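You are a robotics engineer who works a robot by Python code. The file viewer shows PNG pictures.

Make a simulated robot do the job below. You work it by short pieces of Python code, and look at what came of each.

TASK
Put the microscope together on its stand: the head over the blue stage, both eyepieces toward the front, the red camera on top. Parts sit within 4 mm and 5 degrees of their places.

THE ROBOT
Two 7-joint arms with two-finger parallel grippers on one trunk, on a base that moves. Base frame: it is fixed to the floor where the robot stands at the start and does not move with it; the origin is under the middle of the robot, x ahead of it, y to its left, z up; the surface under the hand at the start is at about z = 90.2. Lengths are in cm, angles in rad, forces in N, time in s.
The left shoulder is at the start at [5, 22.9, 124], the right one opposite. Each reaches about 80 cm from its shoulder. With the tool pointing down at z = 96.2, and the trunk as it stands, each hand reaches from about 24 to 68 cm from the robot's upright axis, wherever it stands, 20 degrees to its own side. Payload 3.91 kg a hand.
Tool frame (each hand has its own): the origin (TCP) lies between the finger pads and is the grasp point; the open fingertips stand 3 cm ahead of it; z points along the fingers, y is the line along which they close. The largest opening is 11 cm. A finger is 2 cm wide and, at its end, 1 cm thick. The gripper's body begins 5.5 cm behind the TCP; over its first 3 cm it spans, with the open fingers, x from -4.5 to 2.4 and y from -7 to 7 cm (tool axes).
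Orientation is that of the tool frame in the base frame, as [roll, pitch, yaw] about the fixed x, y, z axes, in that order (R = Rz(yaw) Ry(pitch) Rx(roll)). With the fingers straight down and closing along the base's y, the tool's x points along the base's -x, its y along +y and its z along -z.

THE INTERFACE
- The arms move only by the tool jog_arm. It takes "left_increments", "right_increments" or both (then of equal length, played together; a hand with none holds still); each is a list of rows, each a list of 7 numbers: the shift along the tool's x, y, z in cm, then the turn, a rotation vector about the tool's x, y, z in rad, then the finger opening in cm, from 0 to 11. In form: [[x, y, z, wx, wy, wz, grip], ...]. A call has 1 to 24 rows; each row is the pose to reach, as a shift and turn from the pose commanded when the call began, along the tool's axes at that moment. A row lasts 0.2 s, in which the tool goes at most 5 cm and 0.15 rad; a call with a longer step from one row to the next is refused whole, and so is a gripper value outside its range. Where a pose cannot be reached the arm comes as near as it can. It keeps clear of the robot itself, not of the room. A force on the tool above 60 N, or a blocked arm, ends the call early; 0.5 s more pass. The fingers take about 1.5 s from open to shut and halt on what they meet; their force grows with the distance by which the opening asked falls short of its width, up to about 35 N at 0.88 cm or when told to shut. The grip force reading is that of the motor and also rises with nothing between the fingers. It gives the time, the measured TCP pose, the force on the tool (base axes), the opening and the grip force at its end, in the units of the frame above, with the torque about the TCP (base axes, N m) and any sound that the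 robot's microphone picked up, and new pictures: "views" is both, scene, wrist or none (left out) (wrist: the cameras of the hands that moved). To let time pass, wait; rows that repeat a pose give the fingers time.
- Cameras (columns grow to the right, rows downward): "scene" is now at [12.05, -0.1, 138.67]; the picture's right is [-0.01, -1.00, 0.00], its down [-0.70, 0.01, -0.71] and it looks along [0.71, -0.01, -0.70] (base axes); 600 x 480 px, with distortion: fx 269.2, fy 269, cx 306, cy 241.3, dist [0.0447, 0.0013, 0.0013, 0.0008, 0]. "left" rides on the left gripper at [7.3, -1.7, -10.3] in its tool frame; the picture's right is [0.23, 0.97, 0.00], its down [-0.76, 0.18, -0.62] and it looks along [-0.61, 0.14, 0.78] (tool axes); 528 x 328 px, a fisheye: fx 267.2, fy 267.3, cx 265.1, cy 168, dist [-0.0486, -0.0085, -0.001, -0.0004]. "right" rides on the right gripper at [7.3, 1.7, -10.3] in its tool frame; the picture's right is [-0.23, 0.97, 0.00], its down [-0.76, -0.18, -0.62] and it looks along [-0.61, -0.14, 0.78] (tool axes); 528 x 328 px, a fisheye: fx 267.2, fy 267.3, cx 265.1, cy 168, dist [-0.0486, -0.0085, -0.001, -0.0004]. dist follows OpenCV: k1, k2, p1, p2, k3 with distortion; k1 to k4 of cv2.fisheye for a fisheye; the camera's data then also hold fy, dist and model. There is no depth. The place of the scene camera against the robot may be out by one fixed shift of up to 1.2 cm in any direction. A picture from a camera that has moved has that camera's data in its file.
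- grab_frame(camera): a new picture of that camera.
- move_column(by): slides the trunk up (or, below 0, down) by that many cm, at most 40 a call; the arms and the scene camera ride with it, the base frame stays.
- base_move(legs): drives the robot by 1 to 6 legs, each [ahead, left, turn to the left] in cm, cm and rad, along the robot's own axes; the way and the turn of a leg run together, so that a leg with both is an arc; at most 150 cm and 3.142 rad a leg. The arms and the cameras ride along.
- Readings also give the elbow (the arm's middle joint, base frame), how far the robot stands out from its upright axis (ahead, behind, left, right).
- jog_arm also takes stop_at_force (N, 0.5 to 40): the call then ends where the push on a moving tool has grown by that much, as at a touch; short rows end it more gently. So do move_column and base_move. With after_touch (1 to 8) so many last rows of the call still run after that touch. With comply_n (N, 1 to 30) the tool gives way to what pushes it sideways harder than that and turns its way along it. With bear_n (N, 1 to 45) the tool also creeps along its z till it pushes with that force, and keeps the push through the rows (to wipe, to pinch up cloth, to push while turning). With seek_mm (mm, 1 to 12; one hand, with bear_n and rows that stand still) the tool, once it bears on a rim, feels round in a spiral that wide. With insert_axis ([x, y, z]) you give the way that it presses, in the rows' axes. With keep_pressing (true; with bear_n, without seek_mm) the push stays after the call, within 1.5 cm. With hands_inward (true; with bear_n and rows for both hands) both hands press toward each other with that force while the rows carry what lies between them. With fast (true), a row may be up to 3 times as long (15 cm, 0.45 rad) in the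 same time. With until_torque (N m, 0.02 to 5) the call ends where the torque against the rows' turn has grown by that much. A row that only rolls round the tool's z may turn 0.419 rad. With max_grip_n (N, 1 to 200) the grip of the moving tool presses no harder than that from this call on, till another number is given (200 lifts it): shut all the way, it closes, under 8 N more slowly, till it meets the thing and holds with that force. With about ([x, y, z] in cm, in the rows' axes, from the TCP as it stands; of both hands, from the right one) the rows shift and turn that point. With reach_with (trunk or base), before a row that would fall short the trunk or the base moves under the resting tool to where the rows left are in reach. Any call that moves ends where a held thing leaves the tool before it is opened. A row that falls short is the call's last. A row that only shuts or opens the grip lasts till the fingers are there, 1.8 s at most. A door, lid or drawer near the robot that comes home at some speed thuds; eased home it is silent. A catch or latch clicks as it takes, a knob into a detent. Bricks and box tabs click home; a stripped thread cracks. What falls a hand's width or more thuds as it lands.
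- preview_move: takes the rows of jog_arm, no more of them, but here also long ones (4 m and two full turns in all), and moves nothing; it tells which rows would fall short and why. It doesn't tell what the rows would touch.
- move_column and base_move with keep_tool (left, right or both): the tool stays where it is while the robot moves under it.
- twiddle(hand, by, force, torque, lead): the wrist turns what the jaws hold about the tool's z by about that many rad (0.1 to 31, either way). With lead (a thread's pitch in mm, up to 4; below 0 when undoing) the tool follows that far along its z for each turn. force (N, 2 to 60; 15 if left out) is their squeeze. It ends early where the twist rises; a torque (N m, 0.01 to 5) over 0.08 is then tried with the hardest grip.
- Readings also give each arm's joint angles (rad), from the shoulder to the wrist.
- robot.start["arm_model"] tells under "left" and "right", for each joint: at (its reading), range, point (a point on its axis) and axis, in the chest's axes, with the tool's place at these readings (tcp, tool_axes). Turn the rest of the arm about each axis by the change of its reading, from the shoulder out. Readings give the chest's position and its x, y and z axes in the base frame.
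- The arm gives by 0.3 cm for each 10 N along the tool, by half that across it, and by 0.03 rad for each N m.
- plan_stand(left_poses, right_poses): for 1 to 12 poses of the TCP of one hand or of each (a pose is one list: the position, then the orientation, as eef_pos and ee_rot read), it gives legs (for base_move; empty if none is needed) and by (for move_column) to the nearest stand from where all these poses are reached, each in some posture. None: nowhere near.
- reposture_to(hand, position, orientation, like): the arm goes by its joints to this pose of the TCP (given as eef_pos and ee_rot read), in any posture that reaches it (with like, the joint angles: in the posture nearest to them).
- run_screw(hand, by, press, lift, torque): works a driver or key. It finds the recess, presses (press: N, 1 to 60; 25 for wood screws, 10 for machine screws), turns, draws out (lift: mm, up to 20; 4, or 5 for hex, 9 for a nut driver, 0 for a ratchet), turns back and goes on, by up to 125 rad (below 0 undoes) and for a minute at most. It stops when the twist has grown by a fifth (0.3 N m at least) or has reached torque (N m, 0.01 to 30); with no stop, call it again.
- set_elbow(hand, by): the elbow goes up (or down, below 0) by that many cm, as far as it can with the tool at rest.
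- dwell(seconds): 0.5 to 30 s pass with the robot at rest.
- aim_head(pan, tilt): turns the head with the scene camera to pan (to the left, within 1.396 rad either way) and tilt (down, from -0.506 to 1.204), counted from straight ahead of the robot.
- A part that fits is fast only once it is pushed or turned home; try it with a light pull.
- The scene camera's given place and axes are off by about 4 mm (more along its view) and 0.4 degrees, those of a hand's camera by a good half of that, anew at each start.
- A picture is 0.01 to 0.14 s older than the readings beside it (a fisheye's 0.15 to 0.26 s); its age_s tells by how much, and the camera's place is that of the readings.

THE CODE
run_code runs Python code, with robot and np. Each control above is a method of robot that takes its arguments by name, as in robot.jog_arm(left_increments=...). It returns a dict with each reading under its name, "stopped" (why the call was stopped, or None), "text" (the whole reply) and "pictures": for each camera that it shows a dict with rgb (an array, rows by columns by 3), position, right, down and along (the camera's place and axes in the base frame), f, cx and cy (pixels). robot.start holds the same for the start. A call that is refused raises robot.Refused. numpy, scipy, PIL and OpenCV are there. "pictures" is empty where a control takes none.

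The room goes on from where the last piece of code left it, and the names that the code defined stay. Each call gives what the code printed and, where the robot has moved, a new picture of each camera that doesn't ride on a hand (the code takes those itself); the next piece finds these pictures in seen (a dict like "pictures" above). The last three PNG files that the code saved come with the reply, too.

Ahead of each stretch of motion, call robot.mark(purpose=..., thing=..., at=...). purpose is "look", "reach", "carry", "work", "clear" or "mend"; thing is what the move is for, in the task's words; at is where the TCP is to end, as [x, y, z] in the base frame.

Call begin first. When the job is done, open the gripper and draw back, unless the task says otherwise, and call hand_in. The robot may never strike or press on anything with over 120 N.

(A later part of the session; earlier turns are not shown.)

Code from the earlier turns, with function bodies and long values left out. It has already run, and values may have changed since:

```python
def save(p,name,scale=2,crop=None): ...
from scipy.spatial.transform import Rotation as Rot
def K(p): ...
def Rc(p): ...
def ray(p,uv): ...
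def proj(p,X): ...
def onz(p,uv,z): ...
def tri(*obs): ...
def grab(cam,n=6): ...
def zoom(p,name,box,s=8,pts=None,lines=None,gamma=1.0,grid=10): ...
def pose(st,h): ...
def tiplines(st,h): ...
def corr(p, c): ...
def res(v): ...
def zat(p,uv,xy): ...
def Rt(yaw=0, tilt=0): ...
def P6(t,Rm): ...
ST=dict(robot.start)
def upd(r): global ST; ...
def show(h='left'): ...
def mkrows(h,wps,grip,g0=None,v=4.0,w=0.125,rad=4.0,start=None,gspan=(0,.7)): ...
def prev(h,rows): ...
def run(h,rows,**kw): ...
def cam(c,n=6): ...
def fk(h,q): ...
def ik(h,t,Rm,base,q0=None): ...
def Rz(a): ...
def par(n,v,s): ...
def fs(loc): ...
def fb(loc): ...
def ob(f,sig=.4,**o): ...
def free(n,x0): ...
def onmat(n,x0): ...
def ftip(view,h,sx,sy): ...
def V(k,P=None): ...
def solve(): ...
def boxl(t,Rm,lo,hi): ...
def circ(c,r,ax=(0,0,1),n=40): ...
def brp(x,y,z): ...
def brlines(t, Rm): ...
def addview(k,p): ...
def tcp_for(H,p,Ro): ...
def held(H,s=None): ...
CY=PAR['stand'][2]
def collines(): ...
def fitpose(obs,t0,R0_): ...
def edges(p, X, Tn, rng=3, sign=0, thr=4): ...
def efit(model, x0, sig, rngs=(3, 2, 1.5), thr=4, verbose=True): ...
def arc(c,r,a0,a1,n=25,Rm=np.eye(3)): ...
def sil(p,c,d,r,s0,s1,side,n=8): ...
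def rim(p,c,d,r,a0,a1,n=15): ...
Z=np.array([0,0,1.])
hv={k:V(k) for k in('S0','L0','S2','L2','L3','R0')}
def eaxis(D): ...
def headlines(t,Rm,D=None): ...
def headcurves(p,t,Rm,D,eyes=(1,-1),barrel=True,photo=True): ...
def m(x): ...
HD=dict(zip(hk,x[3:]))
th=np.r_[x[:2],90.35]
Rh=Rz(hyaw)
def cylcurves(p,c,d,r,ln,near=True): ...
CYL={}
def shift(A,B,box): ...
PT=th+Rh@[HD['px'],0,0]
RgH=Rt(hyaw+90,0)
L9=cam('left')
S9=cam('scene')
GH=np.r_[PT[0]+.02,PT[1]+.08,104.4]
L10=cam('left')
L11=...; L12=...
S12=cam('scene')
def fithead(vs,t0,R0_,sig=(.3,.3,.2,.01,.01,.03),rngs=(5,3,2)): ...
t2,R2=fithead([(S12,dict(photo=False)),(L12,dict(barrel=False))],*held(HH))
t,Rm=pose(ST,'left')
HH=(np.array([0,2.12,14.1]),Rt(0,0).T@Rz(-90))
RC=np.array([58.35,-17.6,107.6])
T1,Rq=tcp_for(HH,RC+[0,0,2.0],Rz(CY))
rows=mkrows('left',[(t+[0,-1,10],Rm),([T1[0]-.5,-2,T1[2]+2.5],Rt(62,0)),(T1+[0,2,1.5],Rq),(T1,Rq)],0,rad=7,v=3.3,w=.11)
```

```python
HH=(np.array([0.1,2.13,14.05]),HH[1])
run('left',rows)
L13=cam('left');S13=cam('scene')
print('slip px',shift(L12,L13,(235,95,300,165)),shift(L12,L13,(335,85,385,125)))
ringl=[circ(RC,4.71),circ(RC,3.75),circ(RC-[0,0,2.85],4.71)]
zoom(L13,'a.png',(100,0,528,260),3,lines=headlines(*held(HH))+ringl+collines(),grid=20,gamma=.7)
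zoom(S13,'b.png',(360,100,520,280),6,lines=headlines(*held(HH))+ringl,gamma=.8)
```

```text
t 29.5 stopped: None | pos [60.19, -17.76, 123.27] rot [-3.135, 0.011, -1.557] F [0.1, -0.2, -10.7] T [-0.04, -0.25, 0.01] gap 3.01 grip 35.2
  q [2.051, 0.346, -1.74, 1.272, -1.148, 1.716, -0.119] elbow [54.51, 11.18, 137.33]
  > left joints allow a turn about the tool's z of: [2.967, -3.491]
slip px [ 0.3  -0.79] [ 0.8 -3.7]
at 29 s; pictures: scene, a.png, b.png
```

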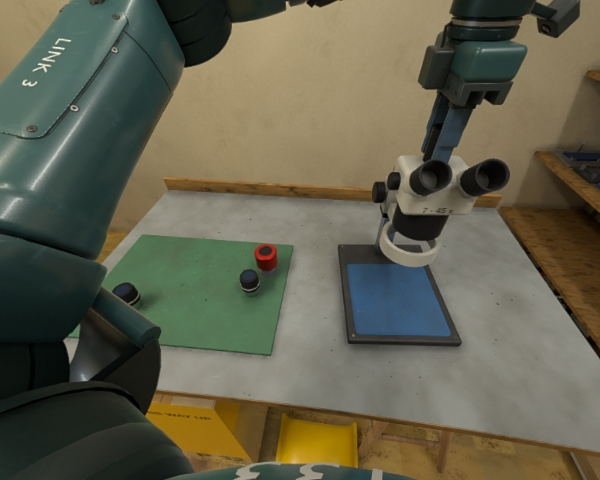

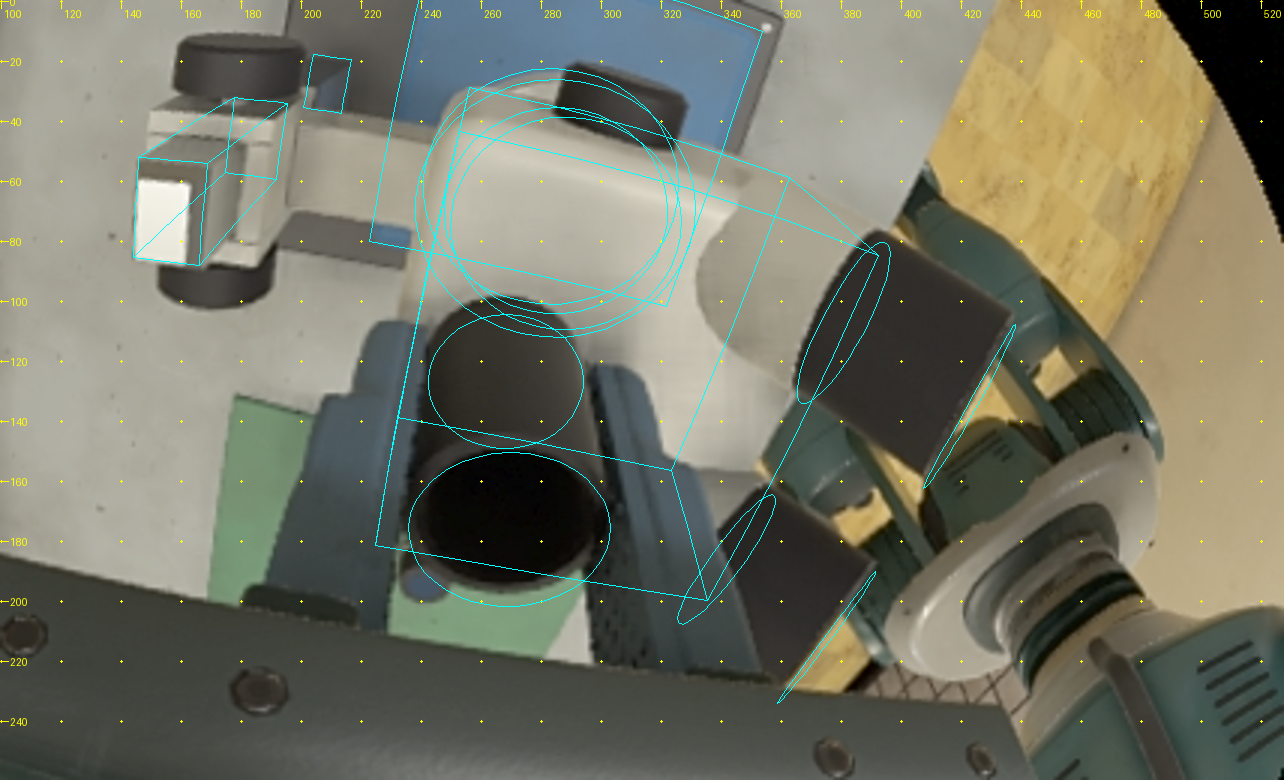

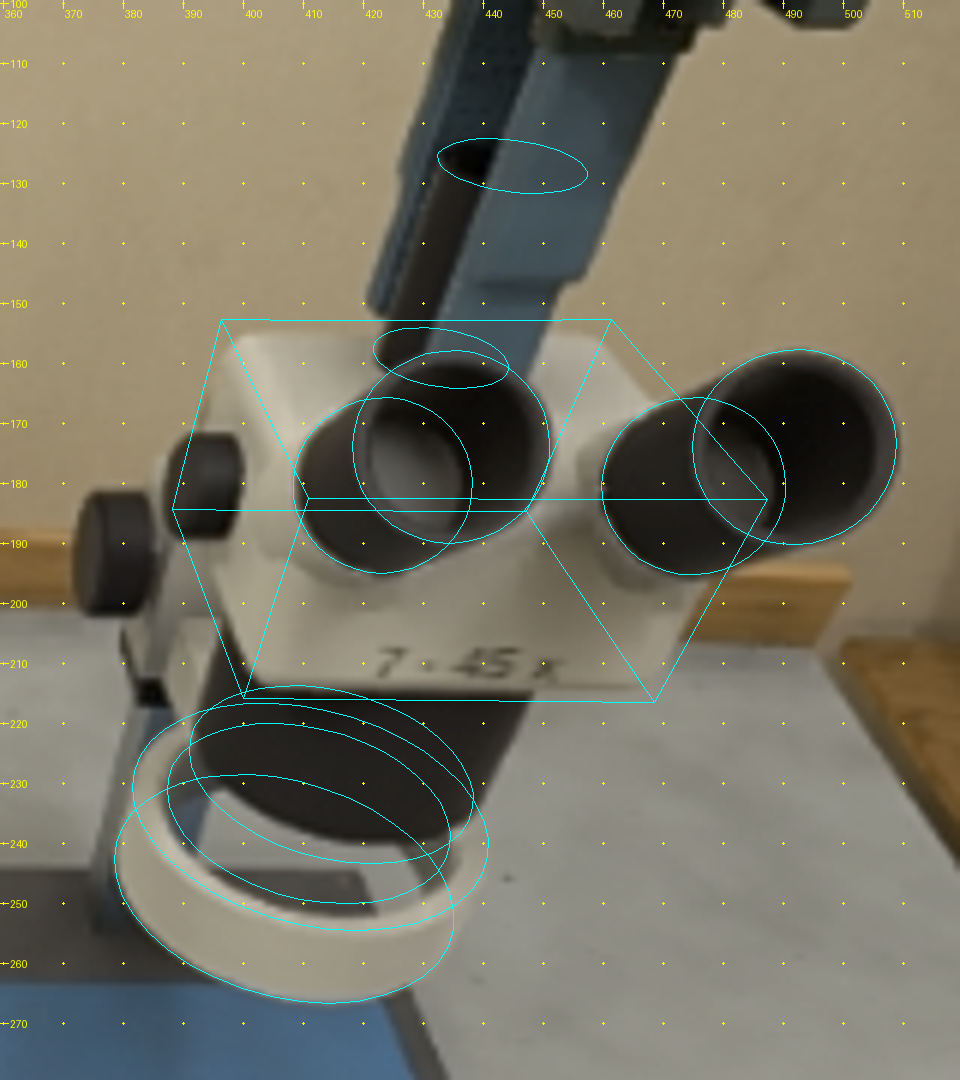

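```python
def headcurves2(p,t,Rm,kind):
    D=HD;z=Rm[:,2];o=[];c=t+Rm@[D['px'],0,D['pz']];d=Rm@eaxis(D)
    if kind=='S':
        o+=[sil(p,t,z,3.68,1.5,3.5,s,8) for s in(1,-1)]
        for e in(1,-1): o+=[rim(p,t+Rm@[D['ex'],e*D['ey'],D['ez']],d,D['er'],100,260,25)]
        return [(p,X) for X in o]
    return [(p,rim(p,c,z,1.5,130,230,12)),(p,rim(p,c-4.55*z,z,1.5,-60,60,12))]+headcurves(p,t,Rm,D,barrel=False,photo=False)
def fithead2(vs,t0,R0_,sig=(.3,.3,.2,.01,.01,.03),rngs=(5,3,2)):
    def m(x):
        Rm=Rot.from_rotvec(x[3:]).as_matrix()@R0_; t=x[:3]-Rm@[0,0,11]
        return sum([headcurves2(p,t,Rm,k) for p,k in vs],[])
    x=efit(m,np.r_[t0+R0_@[0,0,11],0,0,0],np.array(sig),rngs=rngs,thr=8); Rm=Rot.from_rotvec(x[3:]).as_matrix()@R0_; t=x[:3]-Rm@[0,0,11]
    print('head',t,Rot.from_matrix(Rm).as_euler('xyz',degrees=True)); return t,Rm
print('held',held(HH)[0],Rot.from_matrix(held(HH)[1]).as_euler('xyz',degrees=True))
t2,R2=fithead2([(S13,'S'),(L13,'L')],*held(HH))
# ring from scene only, with x tied to the column
for S_ in (S9,S13):
    def m(x):
        Rm=Rot.from_euler('y',x[3],degrees=True).as_matrix(); z=Rm[:,2]
        o=[(S_,rim(S_,x[:3]-2.85*z,z,4.71,-80,80,30))]+[(S_,sil(S_,x[:3],z,4.71,-2.6,-.3,s)) for s in(1,-1)]
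        if S_ is S9:o+=[(S_,rim(S_,x[:3],z,4.71,95,265,30))]
        return o
    efit(m,np.r_[RC,-1],[.1,.3,.3,1],rngs=(2,1.5))
print('col top from wrist',onz(L13,[(145.3,59.3),(162.7,60.5),(161,87),(144.3,85.7)],114.2).mean(0))
zoom(S13,'b.png',(370,190,460,275),12,lines=[circ(t2+.4*R2[:,2],3.68,R2[:,2]),circ(t2,3.3,R2[:,2])]+ringl,gamma=.7)
```

```text
held [ 58.152 -17.733 109.206] [ 0.63  -0.378  0.786]
fit [ 58.207 -18.037 120.093  -0.001  -0.004  -0.003] n 143 median res 0.25
head [ 58.317 -17.923 109.094] [ 0.592 -0.58   0.643]
fit [ 58.446 -17.686 107.483   0.694] n 67 median res 0.13
fit [ 58.32  -17.662 107.65   -0.606] n 45 median res 0.12
col top from wrist [ 69.427 -17.414 114.2  ]
at 29 s; pictures: b.png
```

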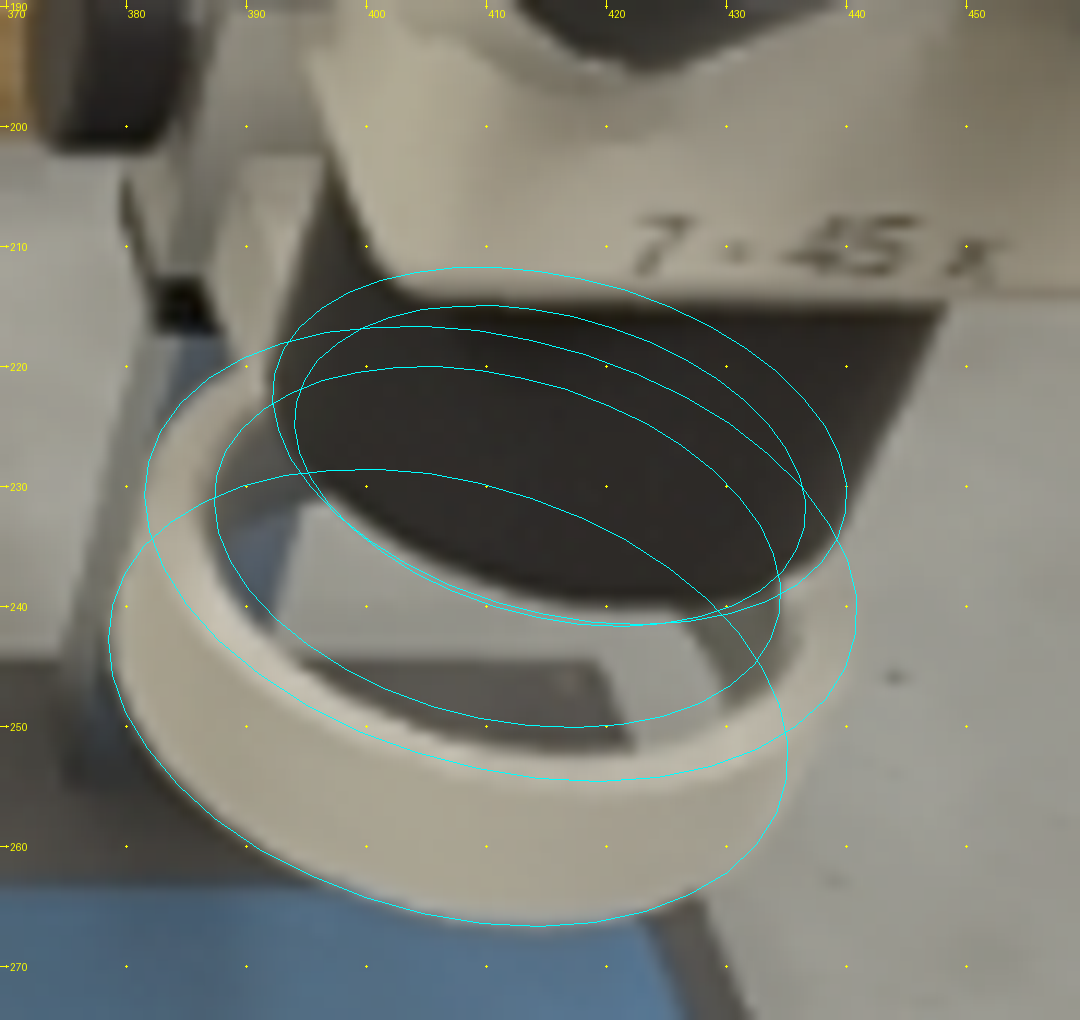

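```python
t,Rm=pose(ST,'left'); HH=(Rm.T@(t2-t),Rm.T@R2)
Rgoal=Rz(CY)@Rot.from_euler('y',-.4,degrees=True).as_matrix()
def rowto(T,Rq,g):
    t,Rm=pose(ST,'left'); return [float(x) for x in list(Rm.T@(np.array(T)-t))+list(Rot.from_matrix(Rm.T@Rq).as_rotvec())+[g]]
ds=list(np.arange(.4,6.5,.5))+[6.7,6.9,7.1,7.3,7.5,7.7,7.9]
rows=[rowto(*tcp_for(HH,[58.34,-17.65,t2[2]-d],Rgoal),0) for d in ds]
run('left',rows,stop_at_force=8)
L14=cam('left');S14=cam('scene')
print('held',held(HH)[0])
zoom(L14,'a.png',(100,0,528,260),3,lines=headlines(*held(HH))+collines(),grid=20,gamma=.7)
zoom(S14,'b.png',(350,130,510,290),6,gamma=.8)
```

```text
t 33.7 stopped: stopped in row 18 (left hand): the force on the tool changed by as much as was asked; the commanded pose now lies on the row's line, as far along as the tool got | pos [60.3, -17.31, 116.44] rot [-3.141, -0.003, -1.559] F [-1.6, 0.3, -7.9] T [0.03, 0.0, 0.01] gap 3.01 grip 35.5
  q [1.948, 0.412, -1.773, 1.407, -1.222, 1.58, -0.072] elbow [55.84, 12.26, 134.55]
  > left joints allow a turn about the tool's z of: [2.967, -3.316]
  > stopped in row 18 (left hand): the force on the tool changed by as much as was asked; the commanded pose now lies on the row's line, as far along as the tool got
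held [ 58.344 -17.668 102.278]
at 34 s; pictures: scene, a.png, b.png
```

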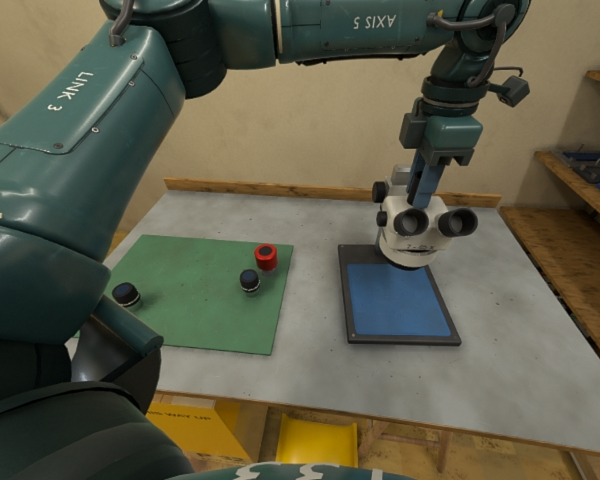

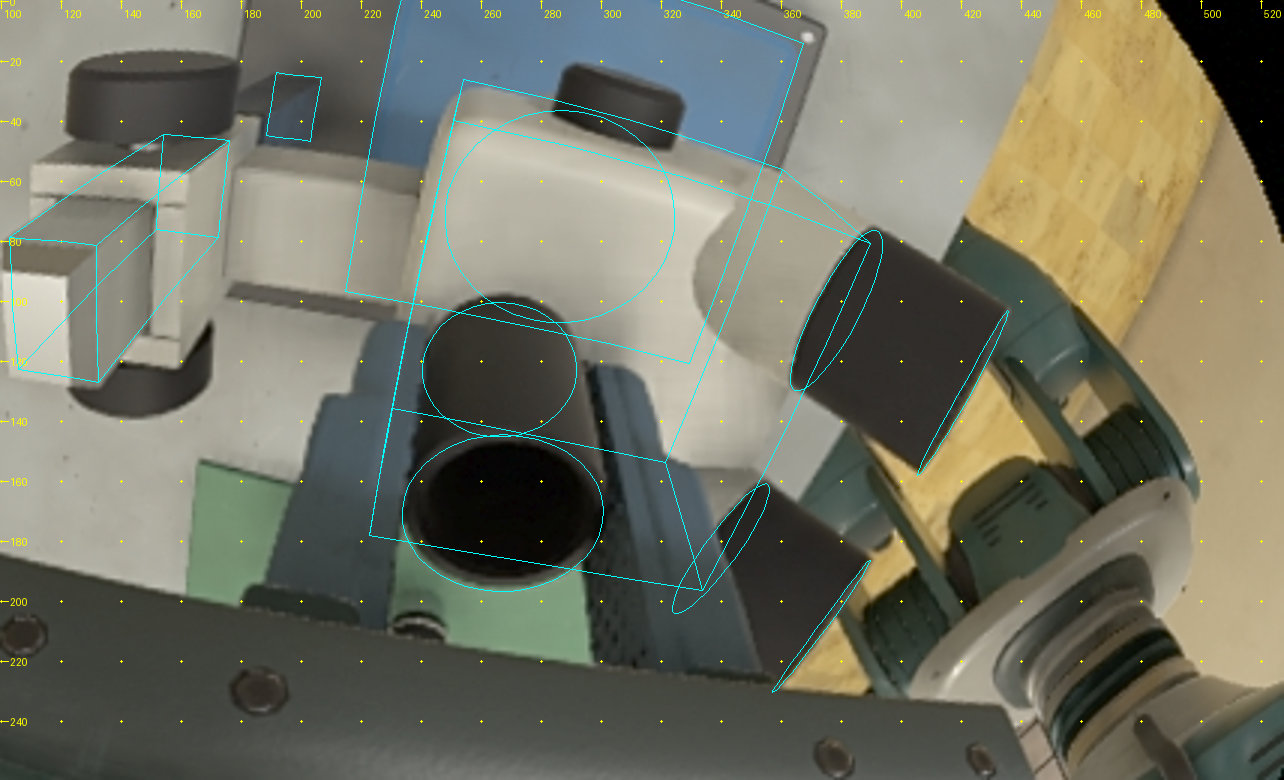

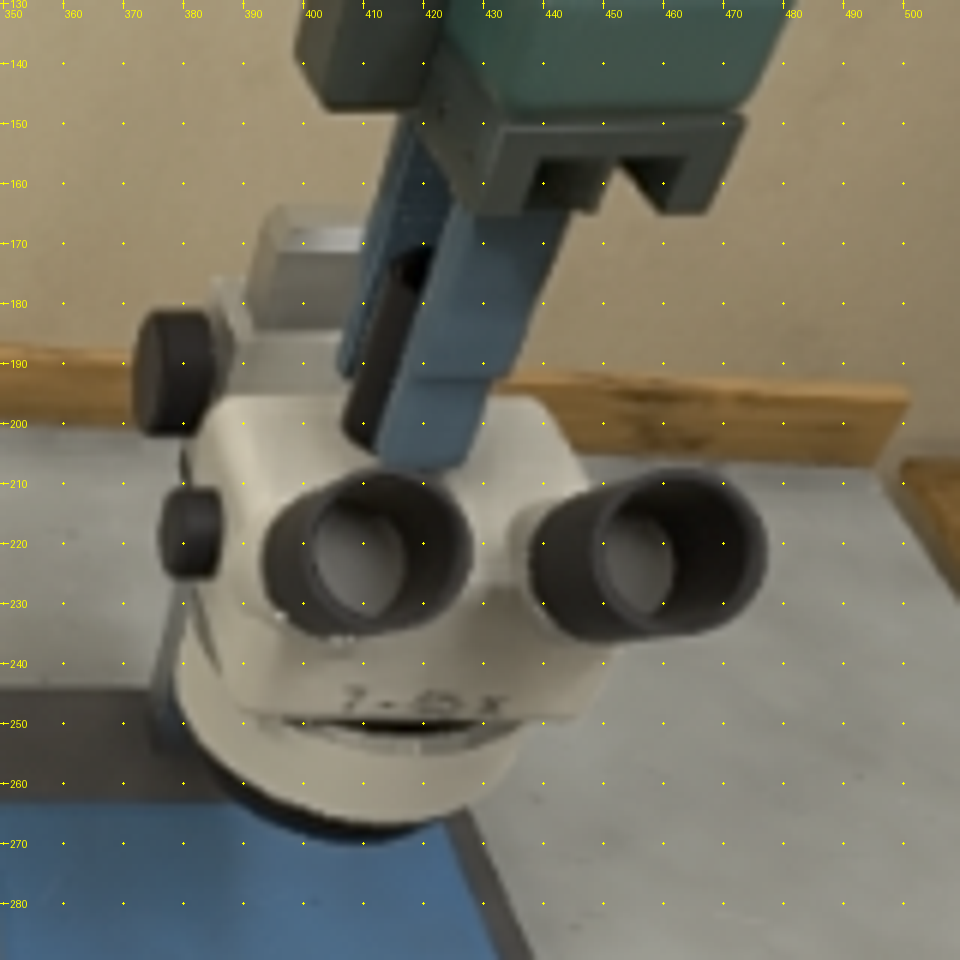

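```python
t,Rm=pose(ST,'left')
robot.mark(purpose='work',thing='head',at=[float(x) for x in t-[0,0,.3]])
run('left',[[0,.03,z,0,0,0,0] for z in(.2,.4,.6)])
L15=cam('left');S15=cam('scene')
print('held',held(HH)[0])
t2,R2=fithead2([(S15,'S'),(L15,'L')],*held(HH))
zoom(S15,'b.png',(350,130,510,290),6,gamma=.8)
```

```text
t 34.4 stopped: None | pos [60.37, -17.23, 116.39] rot [-3.134, -0.007, -1.557] F [-2.4, 2.6, 3.0] T [0.05, -0.33, 0.02] gap 3.01 grip 35.3
  q [1.948, 0.414, -1.775, 1.415, -1.23, 1.573, -0.063] elbow [55.87, 12.37, 134.45]
  > left joints allow a turn about the tool's z of: [2.967, -3.316]
held [ 58.515 -17.648 102.217]
fit [ 58.193 -17.638 113.081   0.007   0.001   0.001] n 133 median res 0.14
head [ 58.31  -17.646 102.082] [-0.048 -0.606  0.701]
at 34 s; pictures: scene, b.png
```

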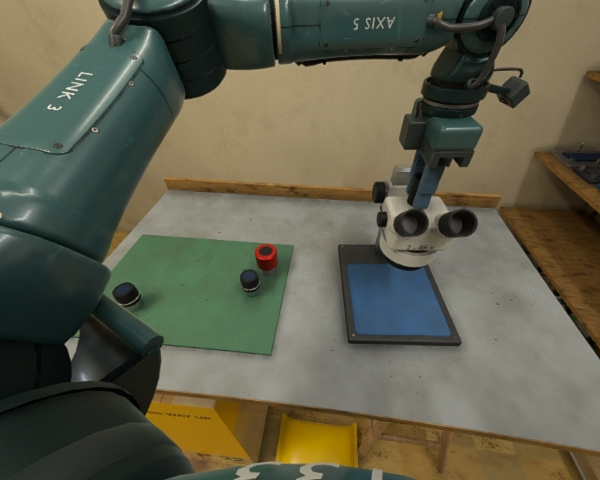

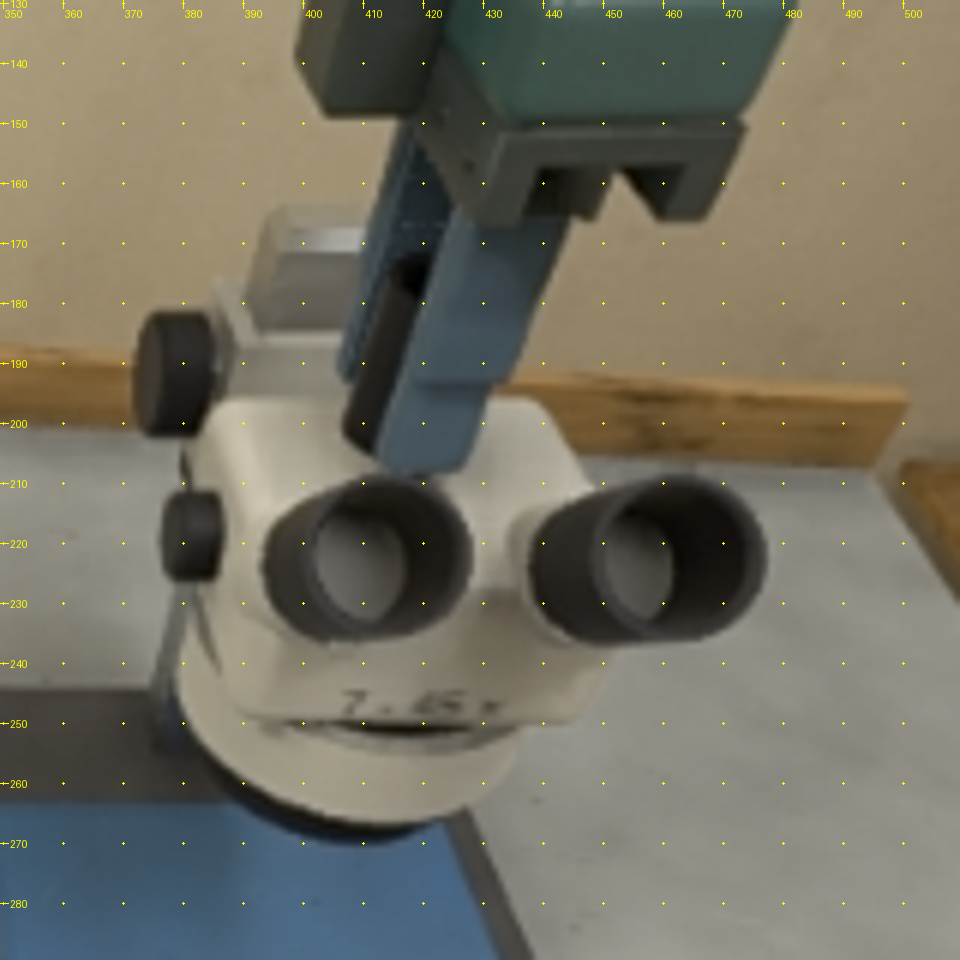

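```python
t,Rm=pose(ST,'left')
robot.mark(purpose='clear',thing='head',at=[float(x) for x in t+[0,0,6]])
run('left',[[0,0,0,0,0,0,4.8],[0,0,-1,0,0,0,4.8],[0,0,-3.5,0,0,0,4.8],[0,0,-6,0,0,0,4.8],[0,0,-6.8,0,0,0,4.8]])
L16=cam('left');S16=cam('scene')
tH,RH=fithead2([(S16,'S'),(L16,'L')],t2,R2)
zoom(S16,'b.png',(350,130,510,290),6,gamma=.8,lines=headlines(tH,RH)[:7])
zoom(L16,'a.png',(100,0,528,260),3,lines=headlines(tH,RH)[:7]+collines(),grid=20,gamma=.7)
GE=np.r_[CYL['eyeR'][:2],96.15]
t,Rm=pose(ST,'left')
rows=mkrows('left',[([59,-3,121],Rt(50,0)),(GE+[0,0,13],Rt(0,0)),(GE+[0,0,6],Rt(0,0))],5.4,g0=4.8,rad=7,w=.135); prev('left',rows)
```

```text
t 37.4 stopped: None | pos [60.16, -17.45, 122.52] rot [3.137, -0.005, -1.555] F [-0.4, 0.1, -0.6] T [0.0, 0.04, -0.02] gap 4.78 grip 0.1
  q [2.025, 0.379, -1.716, 1.307, -1.166, 1.703, -0.108] elbow [54.81, 12.07, 136.81]
  > left joints allow a turn about the tool's z of: [2.967, -3.491]
fit [ 58.078 -17.59  113.079  -0.004  -0.006   0.002] n 128 median res 0.14
head [ 58.262 -17.636 102.081] [-0.256 -0.959  0.796]
15 rows: every row is in reach
at 37 s; pictures: scene, b.png, a.png
```

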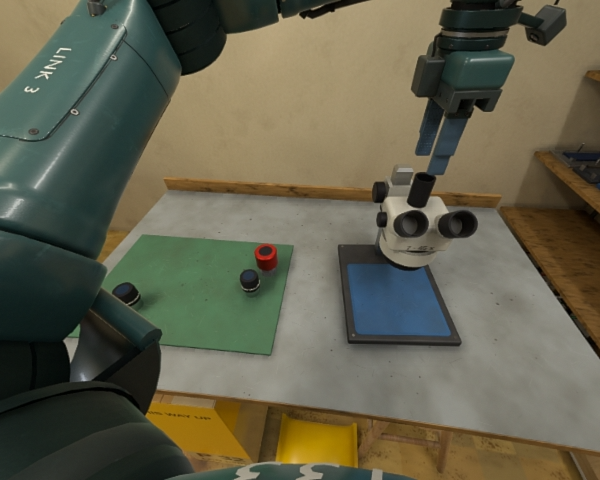

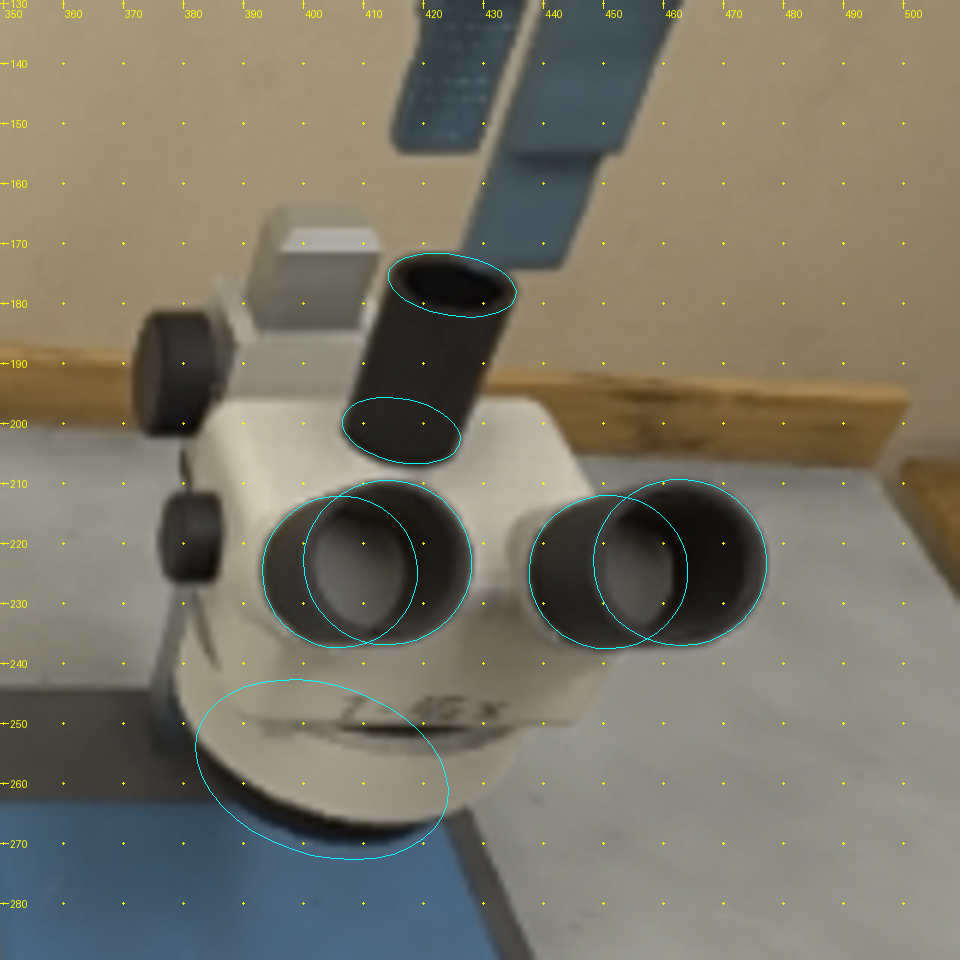

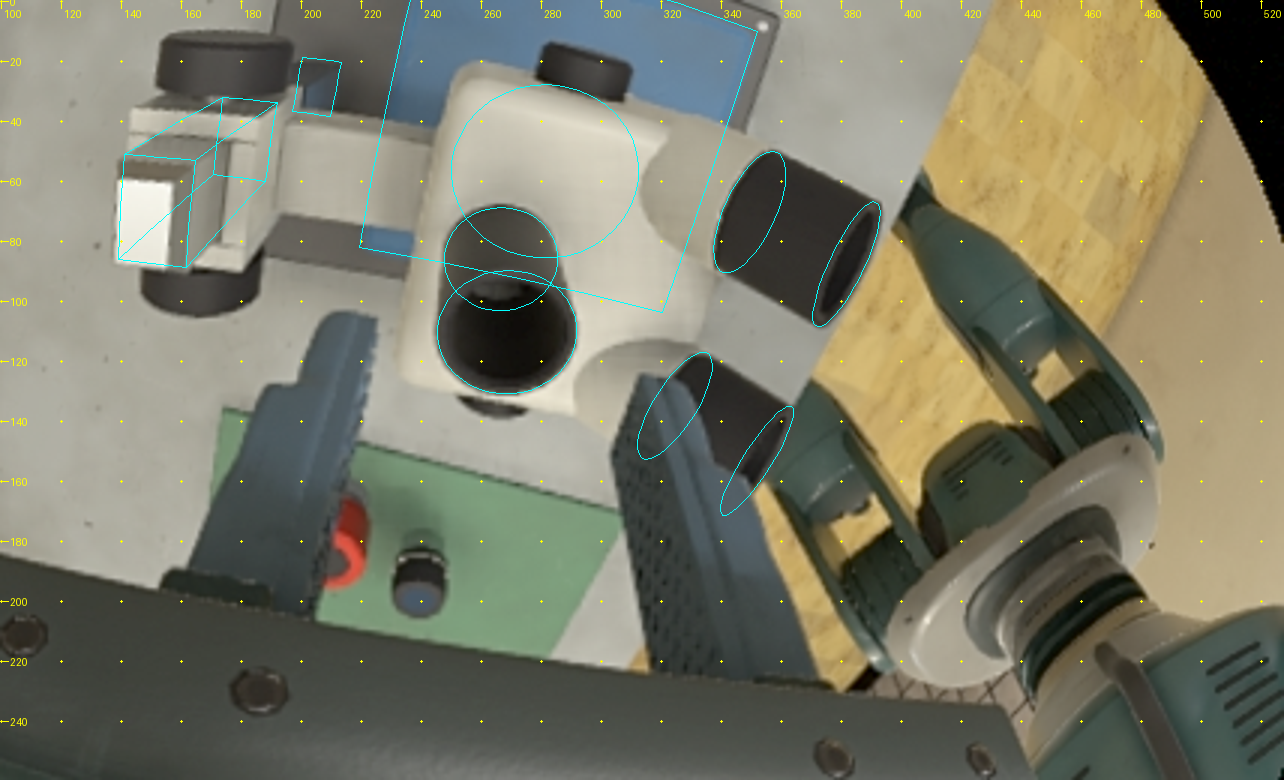

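```python
robot.mark(purpose='reach',thing='eyepiece',at=[float(x) for x in GE])
run('left',rows)
L17=cam('left');S17=cam('scene')
def fitcyl(vs,c0,r,ln,d=Z,sig=(.3,.3,.05)):
    return efit(lambda x:sum([cylcurves(p,x,d,r,ln) for p in vs],[]),c0,np.array(sig),rngs=(6,3,2),thr=8)
c=fitcyl([L17],CYL['eyeR'][:3],1.79,2.43); print(c-CYL['eyeR'][:3])
zoom(L17,'a.png',(100,0,440,240),4,lines=[circ(c,1.79),circ(c-2.43*Z,1.79),circ(np.r_[c[:2],90.35],1.5)],grid=20,gamma=.7)
zoom(S17,'b.png',(350,150,490,290),7,gamma=.6,grid=0)
```

```text
t 40.8 stopped: None | pos [58.29, 11.71, 102.34] rot [3.137, 0.006, -3.139] F [0.4, -0.2, -0.1] T [-0.01, -0.01, -0.03] gap 5.4 grip 0.0
  q [1.672, 1.415, -1.775, 2.182, -1.623, 1.478, -1.85] elbow [47.96, 39.85, 124.21]
  > left joints allow a turn about the tool's z of: [1.047, -4.712]
fit [58.156 11.574 96.132] n 32 median res 0.37
[0.075 0.016 0.007]
at 41 s; pictures: scene, a.png, b.png
```

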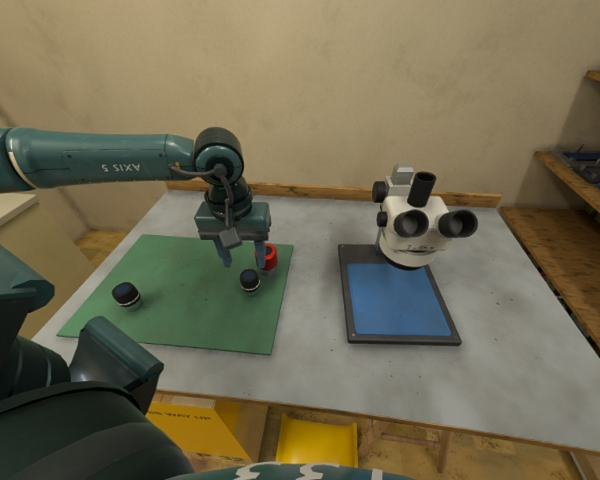

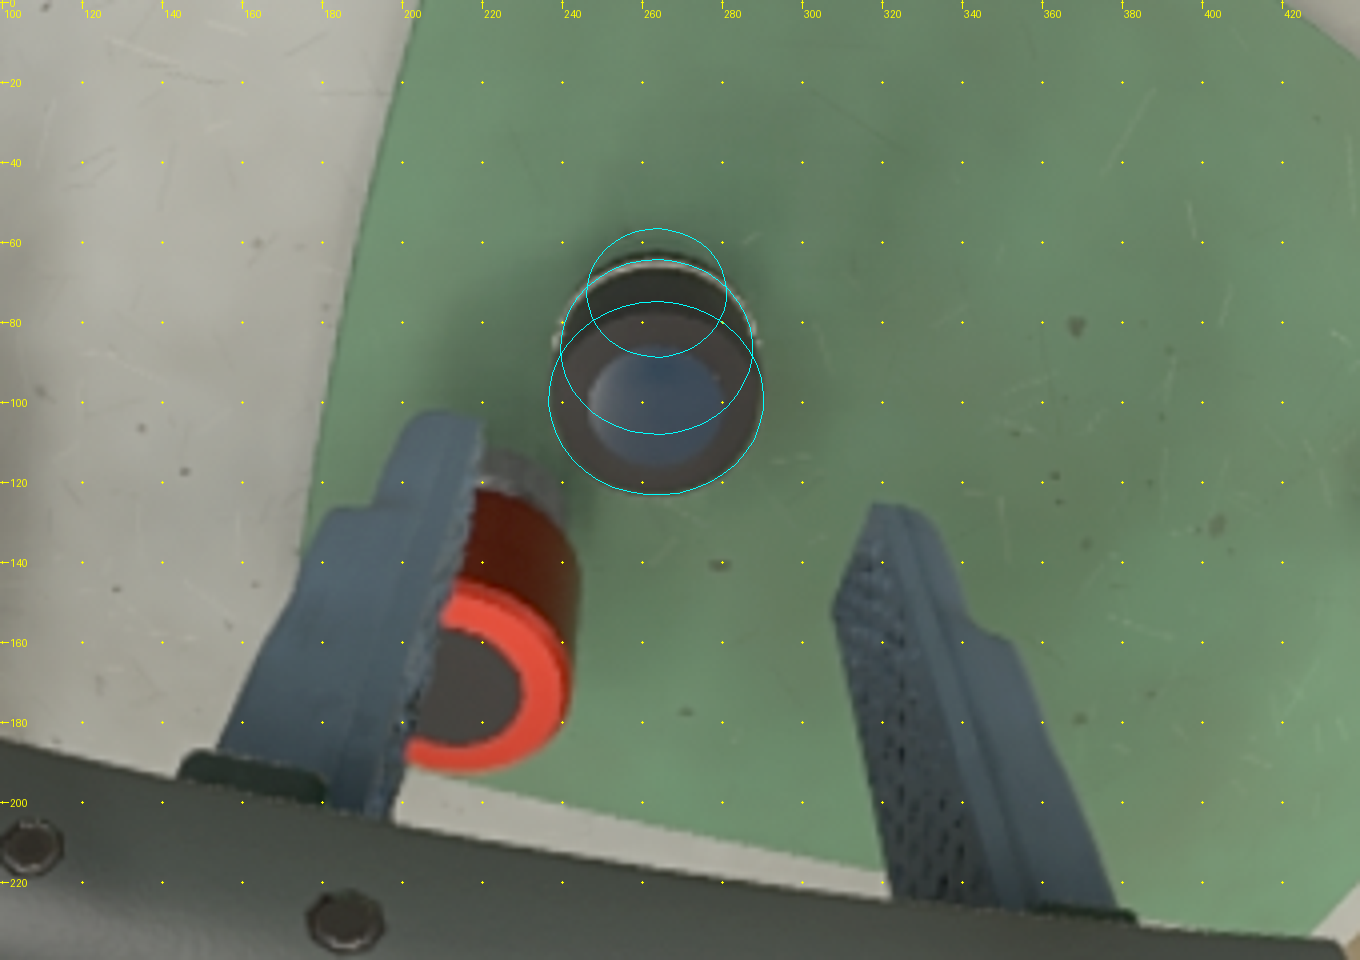

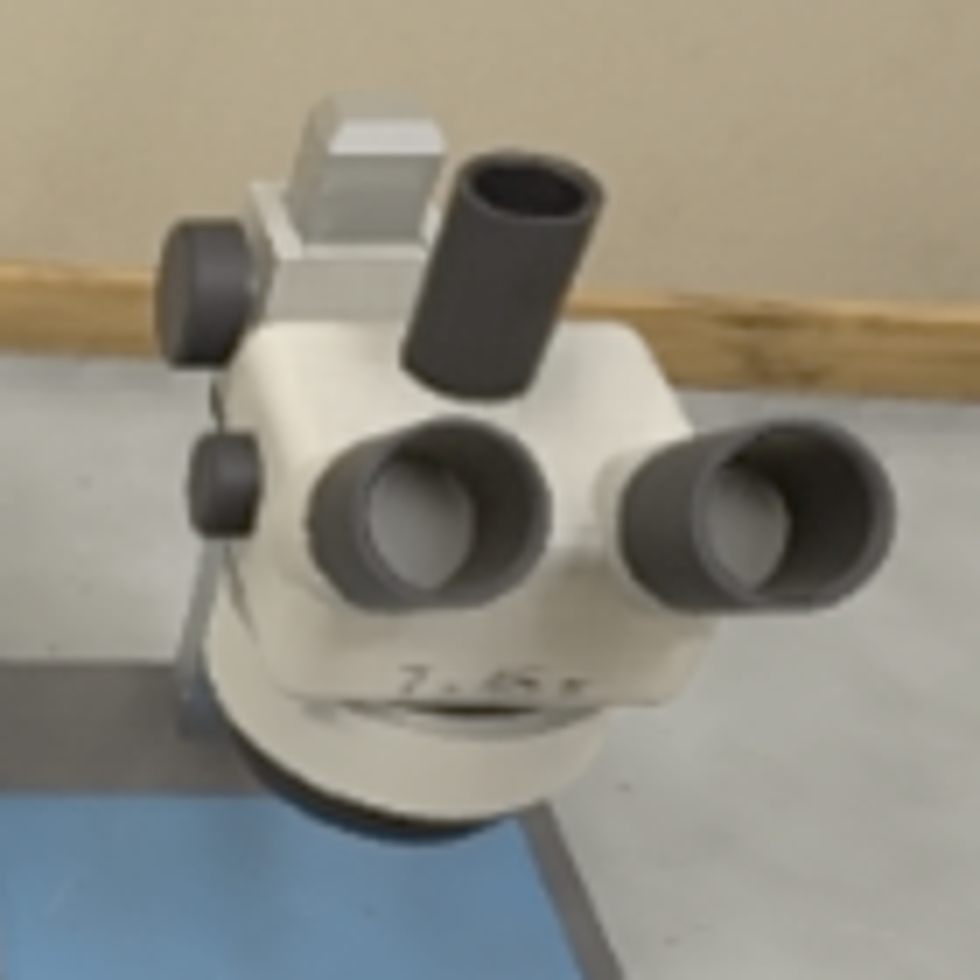

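```python
GE=np.array([58.13,11.57,96.2])
run('left',mkrows('left',[(GE,Rt(0,0))],5.0,g0=5.4,v=2.5))
L18=cam('left')
if ST['stopped'] is None and np.linalg.norm(ST['left_contact_force'])<3 and np.linalg.norm(np.array(ST['left_eef_pos'])-GE)<.35:
    run('left',[[0,0,0,0,0,0,0]],max_grip_n=22)
    L19=cam('left')
    zoom(L19,'a.png',(160,50,380,230),5,lines=[circ(c,1.79),circ(c-2.43*Z,1.79),circ(np.r_[c[:2],90.35],1.5)],grid=20,gamma=.7)
print(efit(lambda x:[(p,rim(p,np.r_[CYL['eyeR'][:2],x[0]],Z,1.77,-60,60,20)) for p in(hv['L3'],hv['S2'],S17)],[93.0],[.3],rngs=(1.5,1)))
```

```text
t 42.7 stopped: None | pos [58.14, 11.74, 96.26] rot [-3.14, -0.001, -3.14] F [0.9, -0.6, -0.1] T [0.02, -0.02, -0.03] gap 5.09 grip 0.0
  q [1.621, 1.375, -1.944, 2.14, -1.74, 1.293, -1.831] elbow [49.16, 39.09, 123.71]
  > left joints allow a turn about the tool's z of: [1.047, -4.712]
t 43.7 stopped: None | pos [58.15, 11.73, 96.27] rot [-3.139, -0.001, -3.14] F [0.2, -0.7, -0.9] T [0.0, 0.01, 0.03] gap 3.63 grip 19.7
  q [1.621, 1.375, -1.944, 2.14, -1.74, 1.293, -1.831] elbow [49.16, 39.09, 123.71]
  > left joints allow a turn about the tool's z of: [1.047, -4.712]
fit [92.96] n 30 median res 0.06
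[92.96]
at 44 s; pictures: scene, a.png
```

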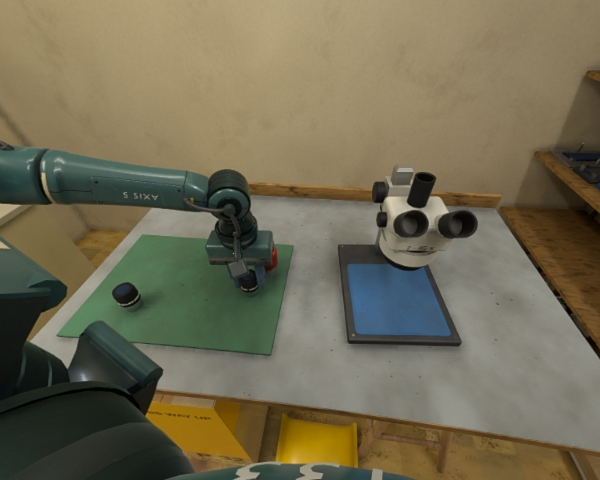

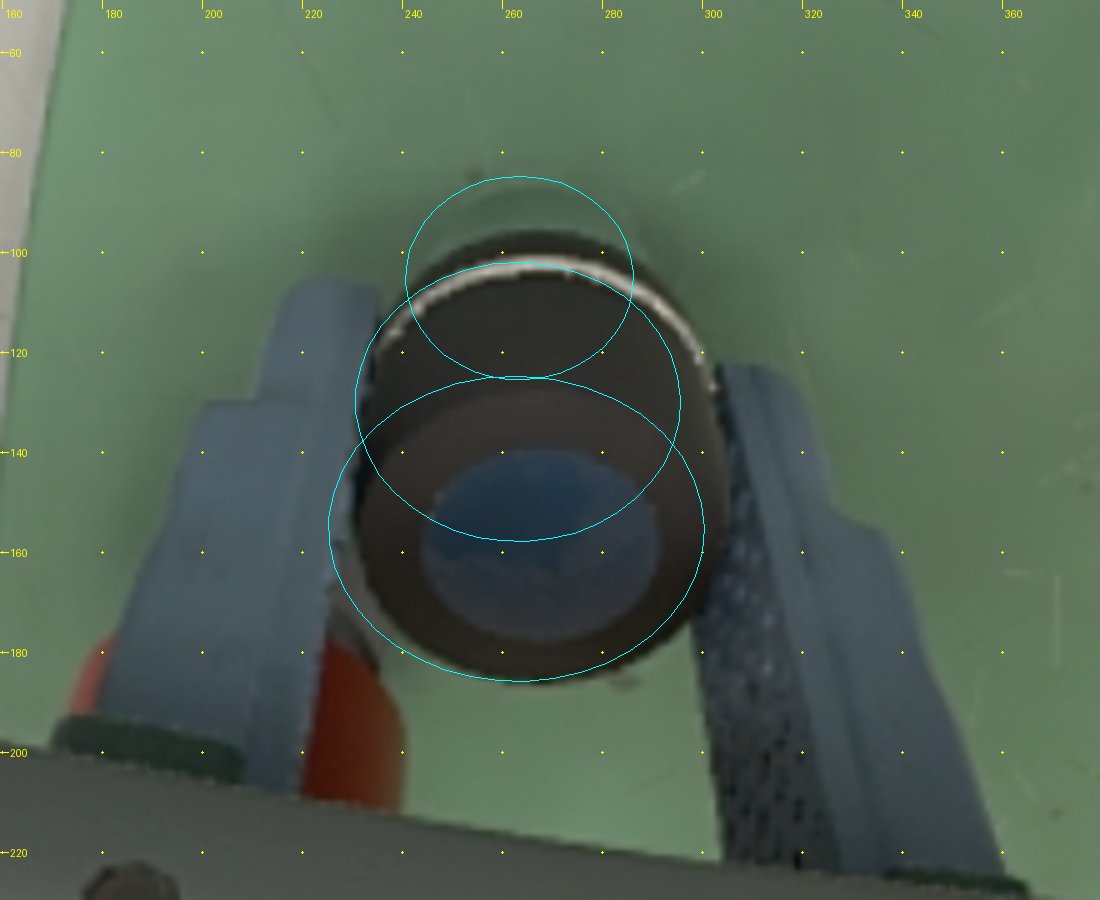

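```python
EA=RH@eaxis(HD); MO={e:tH+RH@[HD['ex'],e*HD['ey'],HD['ez']] for e in(1,-1)}
RE=RH@Rt(0,45); print(EA,RE[:,2],MO)
t,Rm=pose(ST,'left')
pre=MO[-1]+EA*(5.9+2.5)
rows=mkrows('left',[(t+[-1,-1,12],Rt(0,8)),(pre+EA*1.5+[0,9,0],Rt(0,43)),(pre,RE)],0,rad=8,v=3.6); prev('left',rows)
robot.mark(purpose='carry',thing='eyepiece',at=[float(x) for x in MO[-1]+EA*3.3])
if 'every row' in robot.preview_move(left_increments=rows)['text']:
    run('left',rows)
    L20=cam('left');S20=cam('scene')
    t,Rm=pose(ST,'left')
    el=[circ(t+Rm[:,2]*z,r,Rm[:,2]) for z,r in[(.15,1.79),(3.3,1.79),(5.9,1.45)]]
    zoom(L20,'a.png',(160,10,420,220),5,lines=headlines(tH,RH)[1:7]+el,grid=20,gamma=.6)
    zoom(S20,'b.png',(350,130,600,310),5,lines=headlines(tH,RH)[1:7]+el,gamma=.7)
    zoom(L20,'c.png',(160,10,420,220),5,grid=0,gamma=.6)
```

```text
[-0.717 -0.007  0.697] [ 0.719  0.007 -0.695] {1: array([ 52.079, -14.555, 115.164]), -1: array([ 52.165, -20.77 , 115.192])}
16 rows: every row is in reach
t 47.3 stopped: None | pos [46.05, -20.97, 120.89] rot [-3.14, 0.802, -3.125] F [-0.1, 1.1, -1.3] T [-0.01, 0.01, -0.01] gap 3.63 grip 19.6
  q [2.244, 0.014, -1.792, 1.859, -1.578, 1.733, -0.887] elbow [47.31, 3.48, 143.23]
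  > left joints allow a turn about the tool's z of: [2.094, -3.84]
at 47 s; pictures: scene, a.png, b.png, c.png
```

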